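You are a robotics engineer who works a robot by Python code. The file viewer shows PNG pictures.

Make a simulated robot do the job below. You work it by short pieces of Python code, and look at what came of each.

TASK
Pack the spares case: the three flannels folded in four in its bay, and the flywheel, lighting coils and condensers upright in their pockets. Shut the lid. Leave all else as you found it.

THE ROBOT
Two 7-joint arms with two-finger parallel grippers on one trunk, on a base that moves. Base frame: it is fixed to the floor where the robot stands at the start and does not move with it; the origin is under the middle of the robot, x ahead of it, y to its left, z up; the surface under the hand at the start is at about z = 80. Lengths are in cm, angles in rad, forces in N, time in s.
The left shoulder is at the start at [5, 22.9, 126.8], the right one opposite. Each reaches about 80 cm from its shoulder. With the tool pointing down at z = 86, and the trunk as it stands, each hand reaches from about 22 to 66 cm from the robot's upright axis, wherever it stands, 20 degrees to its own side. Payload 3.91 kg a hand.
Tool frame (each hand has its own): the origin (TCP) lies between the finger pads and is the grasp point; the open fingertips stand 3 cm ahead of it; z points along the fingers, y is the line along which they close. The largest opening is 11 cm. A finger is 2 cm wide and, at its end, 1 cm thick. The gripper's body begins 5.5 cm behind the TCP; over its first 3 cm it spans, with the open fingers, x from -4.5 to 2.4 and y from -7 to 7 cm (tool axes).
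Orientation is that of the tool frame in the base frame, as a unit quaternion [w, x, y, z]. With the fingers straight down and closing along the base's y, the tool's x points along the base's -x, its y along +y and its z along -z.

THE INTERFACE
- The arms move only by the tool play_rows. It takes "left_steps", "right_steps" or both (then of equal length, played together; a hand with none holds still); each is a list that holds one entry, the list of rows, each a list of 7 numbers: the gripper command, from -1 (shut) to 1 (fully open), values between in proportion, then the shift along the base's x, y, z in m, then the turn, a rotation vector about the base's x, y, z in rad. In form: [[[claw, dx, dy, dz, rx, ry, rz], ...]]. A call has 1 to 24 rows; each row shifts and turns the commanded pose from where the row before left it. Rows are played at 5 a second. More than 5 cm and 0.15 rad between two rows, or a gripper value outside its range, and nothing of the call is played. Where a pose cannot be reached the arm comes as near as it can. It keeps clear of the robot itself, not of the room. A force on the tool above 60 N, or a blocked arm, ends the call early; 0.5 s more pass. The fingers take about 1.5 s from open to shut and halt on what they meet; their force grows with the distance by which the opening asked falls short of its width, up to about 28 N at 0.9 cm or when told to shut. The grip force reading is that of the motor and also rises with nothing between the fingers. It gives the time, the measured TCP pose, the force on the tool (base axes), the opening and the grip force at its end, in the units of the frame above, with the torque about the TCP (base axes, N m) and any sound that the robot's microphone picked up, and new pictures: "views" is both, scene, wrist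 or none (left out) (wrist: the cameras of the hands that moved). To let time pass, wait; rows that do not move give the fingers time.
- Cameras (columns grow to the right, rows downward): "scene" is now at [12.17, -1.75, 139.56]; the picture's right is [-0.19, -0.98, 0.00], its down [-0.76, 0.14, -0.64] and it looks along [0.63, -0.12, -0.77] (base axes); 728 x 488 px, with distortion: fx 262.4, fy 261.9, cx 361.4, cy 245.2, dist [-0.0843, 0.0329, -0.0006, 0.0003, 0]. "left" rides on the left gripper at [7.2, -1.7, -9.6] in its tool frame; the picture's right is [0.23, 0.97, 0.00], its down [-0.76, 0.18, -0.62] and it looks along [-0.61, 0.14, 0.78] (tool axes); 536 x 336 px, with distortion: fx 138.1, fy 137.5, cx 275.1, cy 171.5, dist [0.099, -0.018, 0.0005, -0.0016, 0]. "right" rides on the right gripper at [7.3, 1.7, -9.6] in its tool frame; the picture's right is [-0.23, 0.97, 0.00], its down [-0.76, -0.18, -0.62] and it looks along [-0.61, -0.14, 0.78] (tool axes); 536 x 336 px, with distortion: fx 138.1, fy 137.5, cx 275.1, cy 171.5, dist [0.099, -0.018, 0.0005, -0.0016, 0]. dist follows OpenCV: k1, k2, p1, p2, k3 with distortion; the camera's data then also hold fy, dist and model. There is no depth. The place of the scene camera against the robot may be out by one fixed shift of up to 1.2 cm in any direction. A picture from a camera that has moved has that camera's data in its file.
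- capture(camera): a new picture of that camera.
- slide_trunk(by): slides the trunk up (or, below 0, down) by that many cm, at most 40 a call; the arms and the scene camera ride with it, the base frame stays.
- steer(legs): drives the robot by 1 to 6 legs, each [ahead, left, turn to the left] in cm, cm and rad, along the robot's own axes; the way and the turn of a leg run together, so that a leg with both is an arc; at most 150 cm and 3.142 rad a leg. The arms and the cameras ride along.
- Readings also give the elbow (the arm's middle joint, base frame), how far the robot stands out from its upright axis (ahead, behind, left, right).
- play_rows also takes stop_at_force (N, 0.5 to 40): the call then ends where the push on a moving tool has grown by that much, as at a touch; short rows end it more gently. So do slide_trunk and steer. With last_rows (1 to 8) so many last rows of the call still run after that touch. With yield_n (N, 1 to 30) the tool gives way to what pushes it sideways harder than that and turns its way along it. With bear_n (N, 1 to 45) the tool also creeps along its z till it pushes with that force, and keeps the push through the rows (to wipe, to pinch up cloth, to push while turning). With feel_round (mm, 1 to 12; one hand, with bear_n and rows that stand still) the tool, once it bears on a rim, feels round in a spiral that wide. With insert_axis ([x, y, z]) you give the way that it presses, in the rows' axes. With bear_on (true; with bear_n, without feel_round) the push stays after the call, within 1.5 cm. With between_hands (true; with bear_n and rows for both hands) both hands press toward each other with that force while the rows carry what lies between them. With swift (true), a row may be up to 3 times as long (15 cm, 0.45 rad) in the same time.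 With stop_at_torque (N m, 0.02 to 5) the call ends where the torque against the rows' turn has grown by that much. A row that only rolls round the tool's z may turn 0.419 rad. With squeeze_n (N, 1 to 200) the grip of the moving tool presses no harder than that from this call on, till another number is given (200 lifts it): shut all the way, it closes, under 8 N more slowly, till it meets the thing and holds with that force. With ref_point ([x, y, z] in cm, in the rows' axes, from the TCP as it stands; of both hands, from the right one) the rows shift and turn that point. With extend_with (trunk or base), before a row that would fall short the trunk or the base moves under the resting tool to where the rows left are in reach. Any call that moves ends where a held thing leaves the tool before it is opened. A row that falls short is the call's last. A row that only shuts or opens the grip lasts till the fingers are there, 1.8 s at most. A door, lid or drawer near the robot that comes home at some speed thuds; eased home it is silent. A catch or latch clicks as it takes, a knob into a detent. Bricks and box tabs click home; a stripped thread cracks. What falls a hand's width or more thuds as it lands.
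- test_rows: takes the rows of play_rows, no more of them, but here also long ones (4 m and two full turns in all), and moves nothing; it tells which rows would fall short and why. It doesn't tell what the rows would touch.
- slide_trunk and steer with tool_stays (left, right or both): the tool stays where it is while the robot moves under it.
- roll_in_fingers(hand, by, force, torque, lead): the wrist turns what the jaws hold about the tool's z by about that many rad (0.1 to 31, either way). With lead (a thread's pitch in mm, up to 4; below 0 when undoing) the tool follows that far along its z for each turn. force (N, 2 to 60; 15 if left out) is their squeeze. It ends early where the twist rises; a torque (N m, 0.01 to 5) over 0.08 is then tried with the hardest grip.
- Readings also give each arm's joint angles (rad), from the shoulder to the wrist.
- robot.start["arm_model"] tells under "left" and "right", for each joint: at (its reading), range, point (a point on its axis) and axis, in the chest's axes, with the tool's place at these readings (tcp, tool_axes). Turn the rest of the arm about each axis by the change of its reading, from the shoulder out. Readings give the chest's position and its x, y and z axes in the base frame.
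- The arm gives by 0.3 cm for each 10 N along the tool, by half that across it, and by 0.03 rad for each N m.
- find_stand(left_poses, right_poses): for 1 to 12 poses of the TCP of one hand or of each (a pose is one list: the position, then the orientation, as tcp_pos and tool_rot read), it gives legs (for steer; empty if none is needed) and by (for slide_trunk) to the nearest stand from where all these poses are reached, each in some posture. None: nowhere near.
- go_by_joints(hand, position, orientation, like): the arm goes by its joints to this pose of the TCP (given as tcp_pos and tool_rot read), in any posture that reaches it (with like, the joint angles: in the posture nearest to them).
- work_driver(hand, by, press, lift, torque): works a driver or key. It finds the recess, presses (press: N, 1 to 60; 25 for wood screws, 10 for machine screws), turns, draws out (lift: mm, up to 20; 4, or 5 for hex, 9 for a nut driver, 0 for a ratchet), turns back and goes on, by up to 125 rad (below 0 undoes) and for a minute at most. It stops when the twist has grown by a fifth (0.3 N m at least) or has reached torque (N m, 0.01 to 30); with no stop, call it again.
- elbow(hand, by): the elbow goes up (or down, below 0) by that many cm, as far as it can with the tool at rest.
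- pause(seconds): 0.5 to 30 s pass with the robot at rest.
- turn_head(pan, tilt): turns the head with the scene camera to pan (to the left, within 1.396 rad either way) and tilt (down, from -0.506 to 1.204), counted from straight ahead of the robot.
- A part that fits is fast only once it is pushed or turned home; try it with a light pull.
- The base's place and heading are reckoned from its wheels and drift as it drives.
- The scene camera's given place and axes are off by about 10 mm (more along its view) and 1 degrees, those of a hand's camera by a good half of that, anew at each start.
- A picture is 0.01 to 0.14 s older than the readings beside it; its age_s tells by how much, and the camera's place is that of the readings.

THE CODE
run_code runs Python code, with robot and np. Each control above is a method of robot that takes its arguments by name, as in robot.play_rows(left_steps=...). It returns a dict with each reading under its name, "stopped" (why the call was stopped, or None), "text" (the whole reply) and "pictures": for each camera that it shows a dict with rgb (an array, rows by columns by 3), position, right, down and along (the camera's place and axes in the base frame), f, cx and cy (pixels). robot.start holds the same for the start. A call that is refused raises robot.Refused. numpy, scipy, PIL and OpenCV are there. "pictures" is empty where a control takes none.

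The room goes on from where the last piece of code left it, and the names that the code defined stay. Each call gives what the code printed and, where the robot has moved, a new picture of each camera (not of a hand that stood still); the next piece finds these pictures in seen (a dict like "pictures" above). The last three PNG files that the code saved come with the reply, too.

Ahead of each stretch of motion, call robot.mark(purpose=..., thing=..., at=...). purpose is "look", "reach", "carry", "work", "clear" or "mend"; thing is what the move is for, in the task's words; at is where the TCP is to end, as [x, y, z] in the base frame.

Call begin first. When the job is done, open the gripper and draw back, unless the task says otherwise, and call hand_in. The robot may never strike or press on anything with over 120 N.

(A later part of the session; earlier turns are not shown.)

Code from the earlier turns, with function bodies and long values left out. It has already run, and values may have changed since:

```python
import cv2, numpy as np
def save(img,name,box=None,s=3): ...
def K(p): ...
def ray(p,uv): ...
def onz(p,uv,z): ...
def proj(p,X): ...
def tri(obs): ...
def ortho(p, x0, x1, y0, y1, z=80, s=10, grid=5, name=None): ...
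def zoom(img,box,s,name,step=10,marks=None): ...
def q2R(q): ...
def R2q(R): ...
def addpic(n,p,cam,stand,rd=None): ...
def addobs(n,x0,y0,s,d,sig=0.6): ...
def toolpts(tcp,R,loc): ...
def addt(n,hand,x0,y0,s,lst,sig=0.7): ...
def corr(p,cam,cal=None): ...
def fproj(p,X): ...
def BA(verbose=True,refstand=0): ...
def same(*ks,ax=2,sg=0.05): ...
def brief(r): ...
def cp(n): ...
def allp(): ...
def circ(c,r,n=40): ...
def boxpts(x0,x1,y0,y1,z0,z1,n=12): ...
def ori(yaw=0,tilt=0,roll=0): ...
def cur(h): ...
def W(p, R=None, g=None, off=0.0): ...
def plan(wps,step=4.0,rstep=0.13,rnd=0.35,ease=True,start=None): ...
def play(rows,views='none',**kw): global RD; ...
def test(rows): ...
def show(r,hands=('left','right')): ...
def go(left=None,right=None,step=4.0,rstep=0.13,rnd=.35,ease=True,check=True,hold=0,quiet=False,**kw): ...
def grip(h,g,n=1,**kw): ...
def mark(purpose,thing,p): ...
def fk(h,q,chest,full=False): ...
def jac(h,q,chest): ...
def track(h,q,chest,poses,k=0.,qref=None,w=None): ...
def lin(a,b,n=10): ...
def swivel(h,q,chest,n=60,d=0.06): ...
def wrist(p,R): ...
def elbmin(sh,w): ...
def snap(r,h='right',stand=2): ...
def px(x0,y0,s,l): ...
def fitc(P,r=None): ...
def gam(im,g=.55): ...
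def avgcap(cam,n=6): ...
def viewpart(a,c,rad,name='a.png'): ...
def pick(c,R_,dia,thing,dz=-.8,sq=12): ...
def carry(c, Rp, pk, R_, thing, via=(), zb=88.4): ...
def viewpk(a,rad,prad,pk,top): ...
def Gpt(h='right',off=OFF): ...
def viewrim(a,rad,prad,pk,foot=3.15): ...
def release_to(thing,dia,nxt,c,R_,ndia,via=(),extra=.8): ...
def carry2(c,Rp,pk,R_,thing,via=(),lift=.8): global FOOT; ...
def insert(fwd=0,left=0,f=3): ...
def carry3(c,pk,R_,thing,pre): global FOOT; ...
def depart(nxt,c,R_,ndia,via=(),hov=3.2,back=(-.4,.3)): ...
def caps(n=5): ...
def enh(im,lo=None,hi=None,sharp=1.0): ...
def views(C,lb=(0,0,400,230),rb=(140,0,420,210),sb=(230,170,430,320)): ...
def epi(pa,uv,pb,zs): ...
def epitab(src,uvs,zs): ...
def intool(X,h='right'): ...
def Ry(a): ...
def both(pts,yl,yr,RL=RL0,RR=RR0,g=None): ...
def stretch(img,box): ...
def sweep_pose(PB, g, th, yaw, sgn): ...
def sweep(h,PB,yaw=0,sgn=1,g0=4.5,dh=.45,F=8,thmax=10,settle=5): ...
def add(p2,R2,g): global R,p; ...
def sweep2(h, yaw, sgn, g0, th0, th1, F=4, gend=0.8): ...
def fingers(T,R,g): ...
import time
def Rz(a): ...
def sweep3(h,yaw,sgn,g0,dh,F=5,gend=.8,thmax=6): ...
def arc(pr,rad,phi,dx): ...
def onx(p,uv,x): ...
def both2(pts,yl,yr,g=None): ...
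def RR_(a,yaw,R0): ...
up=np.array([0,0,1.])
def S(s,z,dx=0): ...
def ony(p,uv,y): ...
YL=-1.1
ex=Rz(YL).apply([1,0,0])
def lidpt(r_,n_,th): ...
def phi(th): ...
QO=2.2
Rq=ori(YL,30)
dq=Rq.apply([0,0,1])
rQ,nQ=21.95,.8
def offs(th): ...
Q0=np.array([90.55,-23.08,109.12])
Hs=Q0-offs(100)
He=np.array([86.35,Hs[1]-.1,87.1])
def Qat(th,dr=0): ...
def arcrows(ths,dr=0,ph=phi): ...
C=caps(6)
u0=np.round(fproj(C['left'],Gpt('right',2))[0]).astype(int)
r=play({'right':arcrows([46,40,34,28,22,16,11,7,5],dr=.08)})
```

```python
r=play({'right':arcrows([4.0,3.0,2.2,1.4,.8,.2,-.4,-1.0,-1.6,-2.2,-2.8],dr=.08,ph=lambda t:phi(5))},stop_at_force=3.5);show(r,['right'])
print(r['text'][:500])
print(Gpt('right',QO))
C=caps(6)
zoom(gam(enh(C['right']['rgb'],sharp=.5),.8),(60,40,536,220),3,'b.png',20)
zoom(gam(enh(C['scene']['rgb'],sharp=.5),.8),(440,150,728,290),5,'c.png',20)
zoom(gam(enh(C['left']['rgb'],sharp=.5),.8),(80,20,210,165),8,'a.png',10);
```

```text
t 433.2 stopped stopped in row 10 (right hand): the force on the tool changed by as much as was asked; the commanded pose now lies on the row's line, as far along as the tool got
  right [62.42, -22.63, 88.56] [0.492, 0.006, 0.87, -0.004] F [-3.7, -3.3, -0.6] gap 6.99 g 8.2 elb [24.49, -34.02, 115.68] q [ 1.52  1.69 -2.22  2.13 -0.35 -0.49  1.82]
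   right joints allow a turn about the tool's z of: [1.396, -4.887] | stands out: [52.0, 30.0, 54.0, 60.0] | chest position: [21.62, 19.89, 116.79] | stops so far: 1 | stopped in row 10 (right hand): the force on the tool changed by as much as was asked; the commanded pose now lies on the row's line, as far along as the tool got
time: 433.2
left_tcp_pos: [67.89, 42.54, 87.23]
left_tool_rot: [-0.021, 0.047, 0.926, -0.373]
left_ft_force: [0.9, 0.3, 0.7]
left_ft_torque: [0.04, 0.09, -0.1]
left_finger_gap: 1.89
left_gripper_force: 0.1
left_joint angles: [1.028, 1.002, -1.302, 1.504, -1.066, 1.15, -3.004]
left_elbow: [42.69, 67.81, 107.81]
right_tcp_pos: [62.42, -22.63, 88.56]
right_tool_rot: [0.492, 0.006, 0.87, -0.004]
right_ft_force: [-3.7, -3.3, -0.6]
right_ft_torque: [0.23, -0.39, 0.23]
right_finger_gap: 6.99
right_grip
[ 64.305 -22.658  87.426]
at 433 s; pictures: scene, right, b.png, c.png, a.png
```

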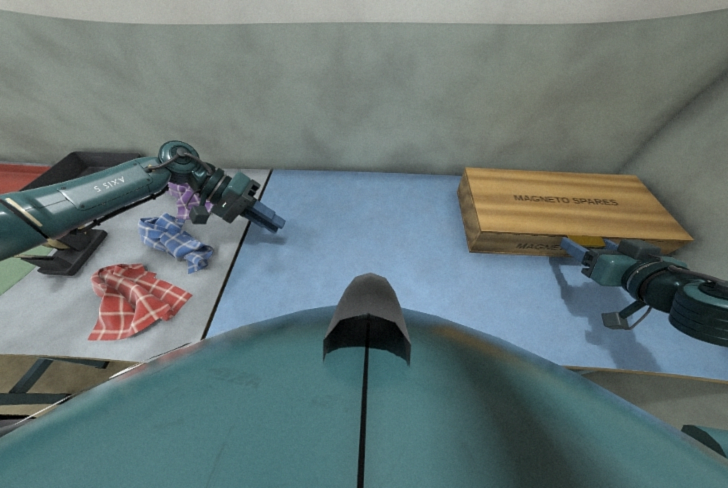

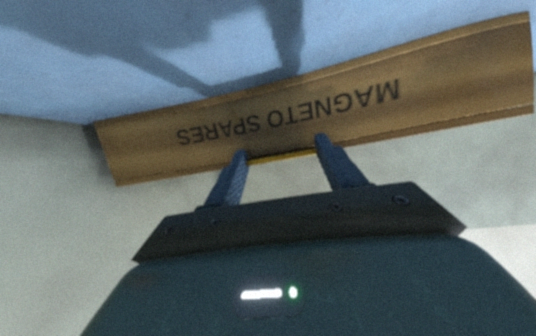

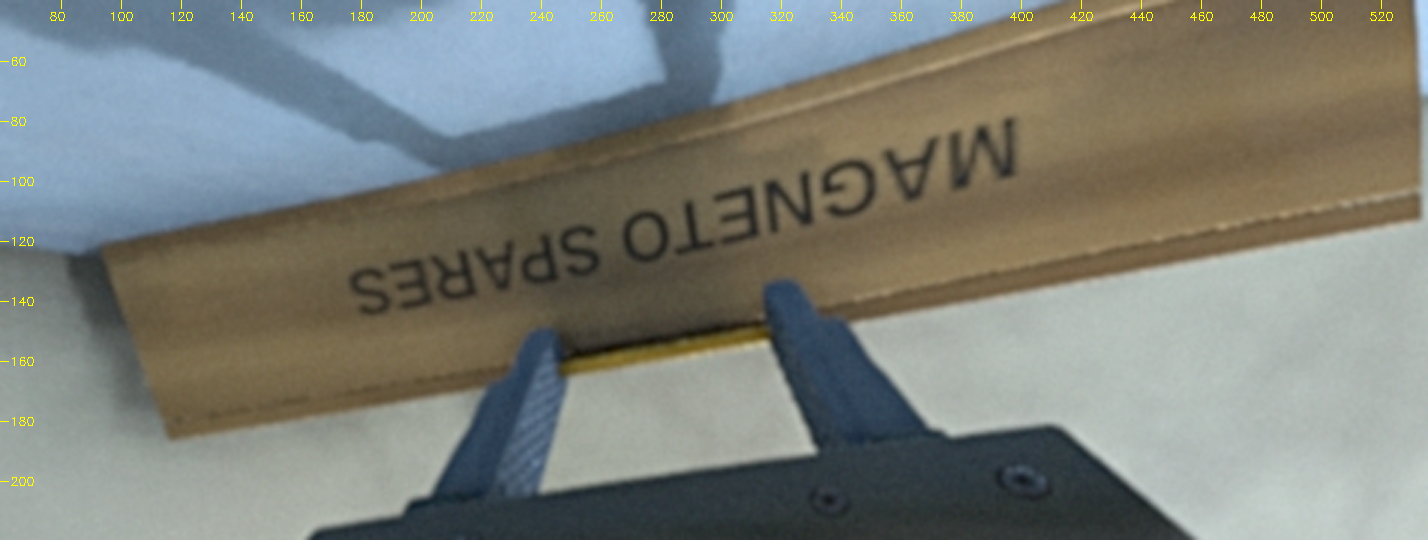

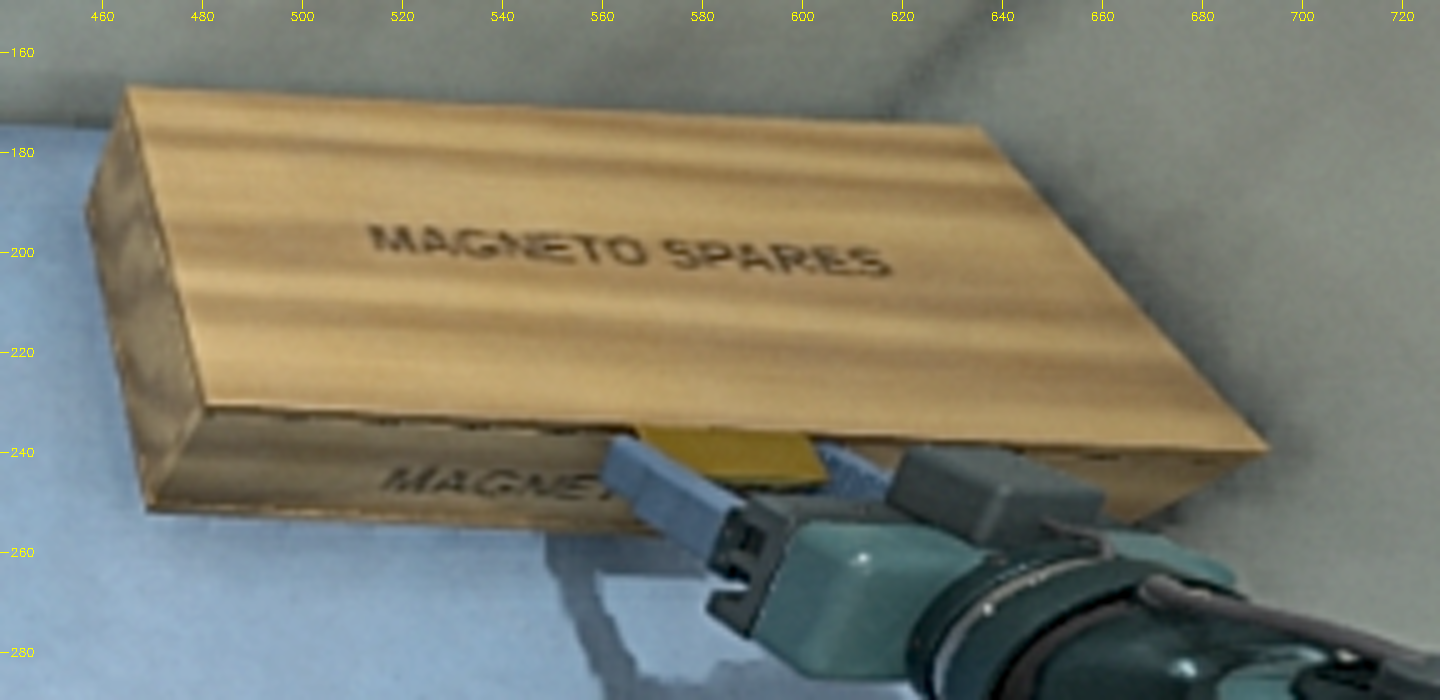

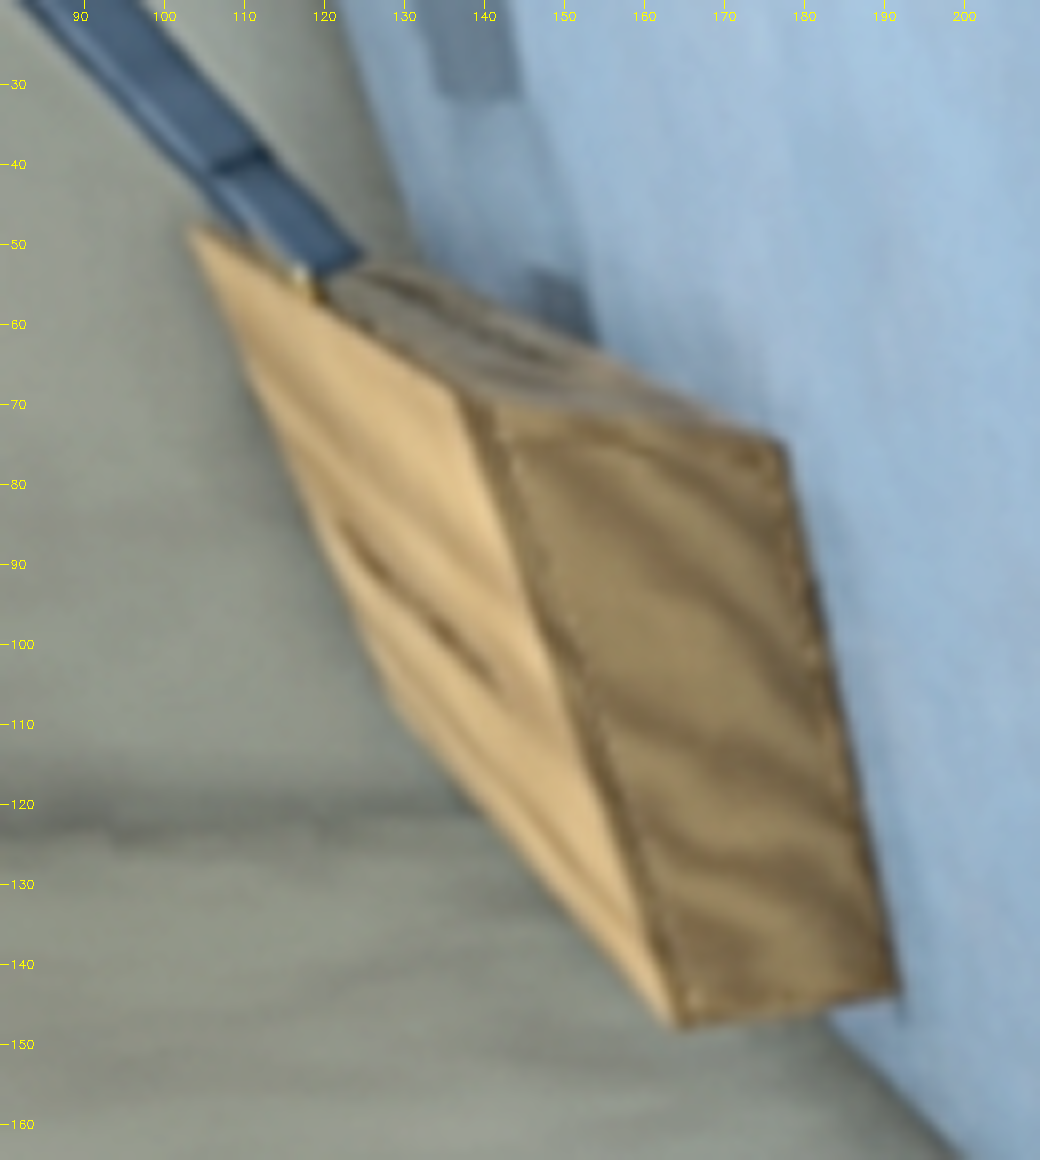

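```python
pr,Rr=cur('right');dz=Rr.apply([0,0,1]);pl,Rl=cur('left')
mark('clear','lid',(56,-16,101))
r=grip('right',8.8,2,squeeze_n=200)
r=go(right=[W(pr-3.5*dz+[0,0,1],Rr,9.5),W((56,-16,101),ori(0,30),10.5)],left=[W(pl+[-1.5,.5,3],Rl,4),W((58,42,101),ori(0,10,-20),10.5)],step=3)
time.sleep(1)
C=caps(6)
zoom(gam(enh(C['scene']['rgb'],sharp=.5),.8),(440,150,728,290),5,'c.png',20)
zoom(gam(enh(C['scene']['rgb'],sharp=.5),.8),(0,120,300,380),4,'a.png',20);
```

```text
t 434.0 stopped None
  right [62.41, -22.62, 88.56] [0.492, 0.006, 0.87, -0.004] F [-3.9, -2.9, -1.1] gap 8.79 g 0.1 elb [24.49, -34.02, 115.68] q [ 1.52  1.69 -2.22  2.13 -0.35 -0.49  1.82]
   right joints allow a turn about the tool's z of: [1.396, -4.887] | stands out: [52.0, 30.0, 54.0, 60.0] | chest position: [21.62, 19.89, 116.8] | stops so far: 1
t 436.2 stopped None
  left [57.96, 42.04, 100.97] [0.086, 0.013, 0.981, -0.174] F [0.9, 0.4, 0.6] gap 10.49 g 0.0 elb [36.61, 72.21, 115.0] q [ 1.34  1.31 -1.24  2.29 -1.49  1.3  -2.19]
  right [56.01, -16.01, 101.07] [0.258, -0.001, 0.966, -0.001] F [-2.0, -1.5, -0.7] gap 10.58 g 0.1 elb [22.3, -33.71, 119.49] q [ 1.15  1.79 -1.16  2.47  1.26 -1.12  0.79]
   left joints allow a turn about the tool's z of: [0.698, -5.061] | right joints allow a turn about the tool's z of: [2.094, -3.84] | stands out: [40.0, 30.0, 59.0, 60.0] | chest position: [21.61, 19.89, 116.69] | stops so far: 1
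at 436 s; pictures: scene, right, left, c.png, a.png
```

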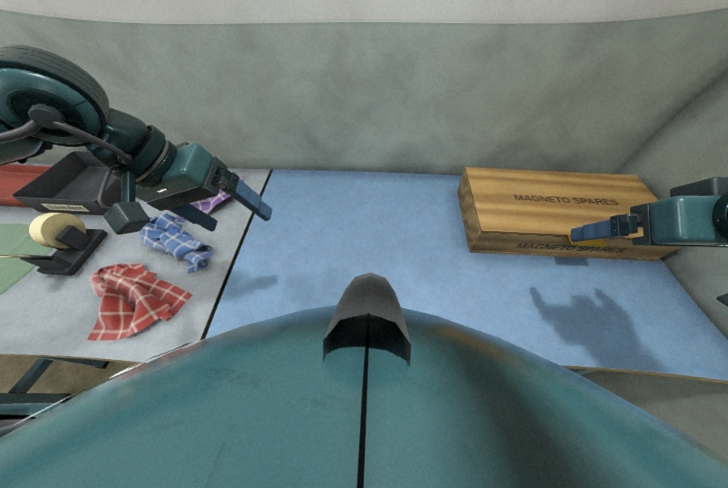

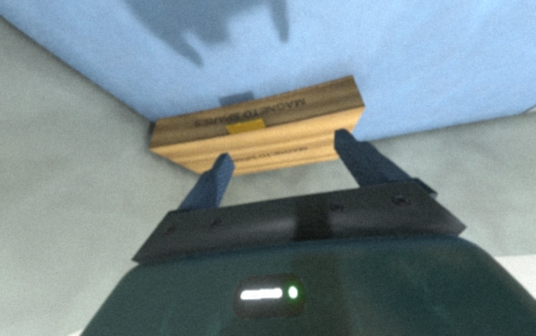

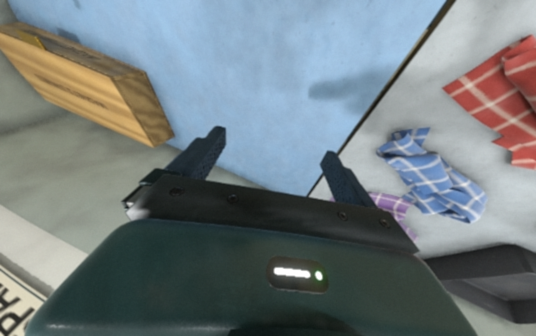

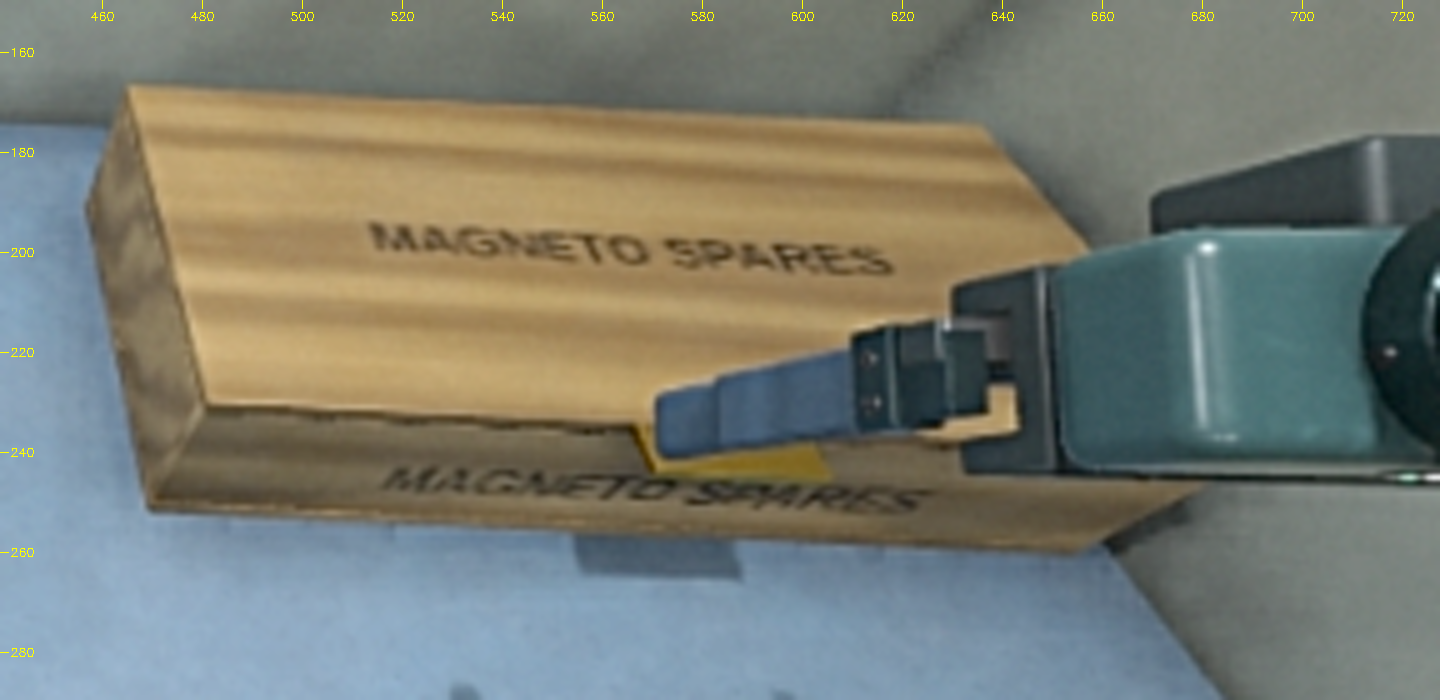

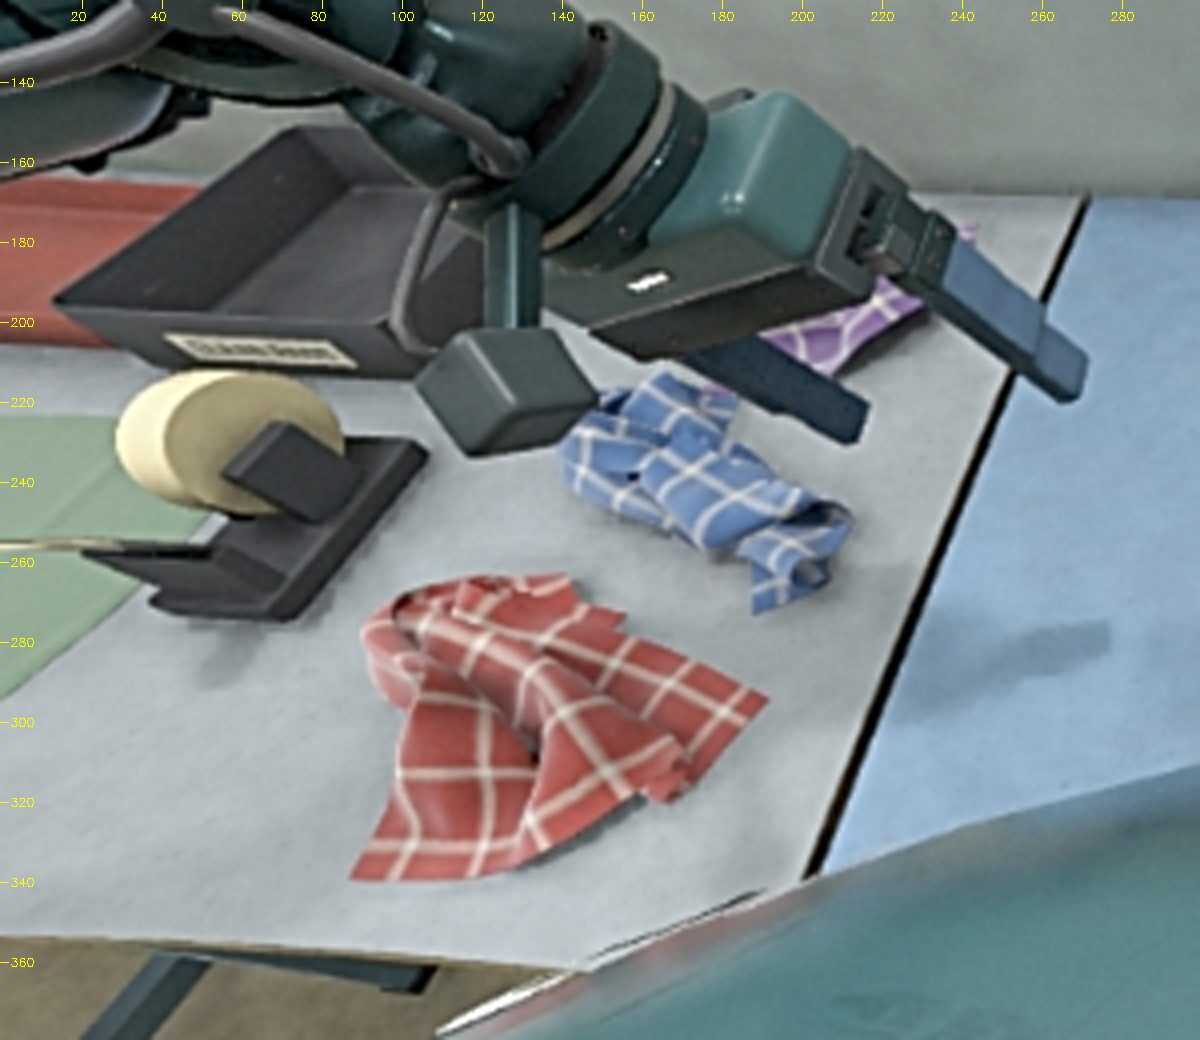

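Request:
hand_in()

```text
Handed in.
```

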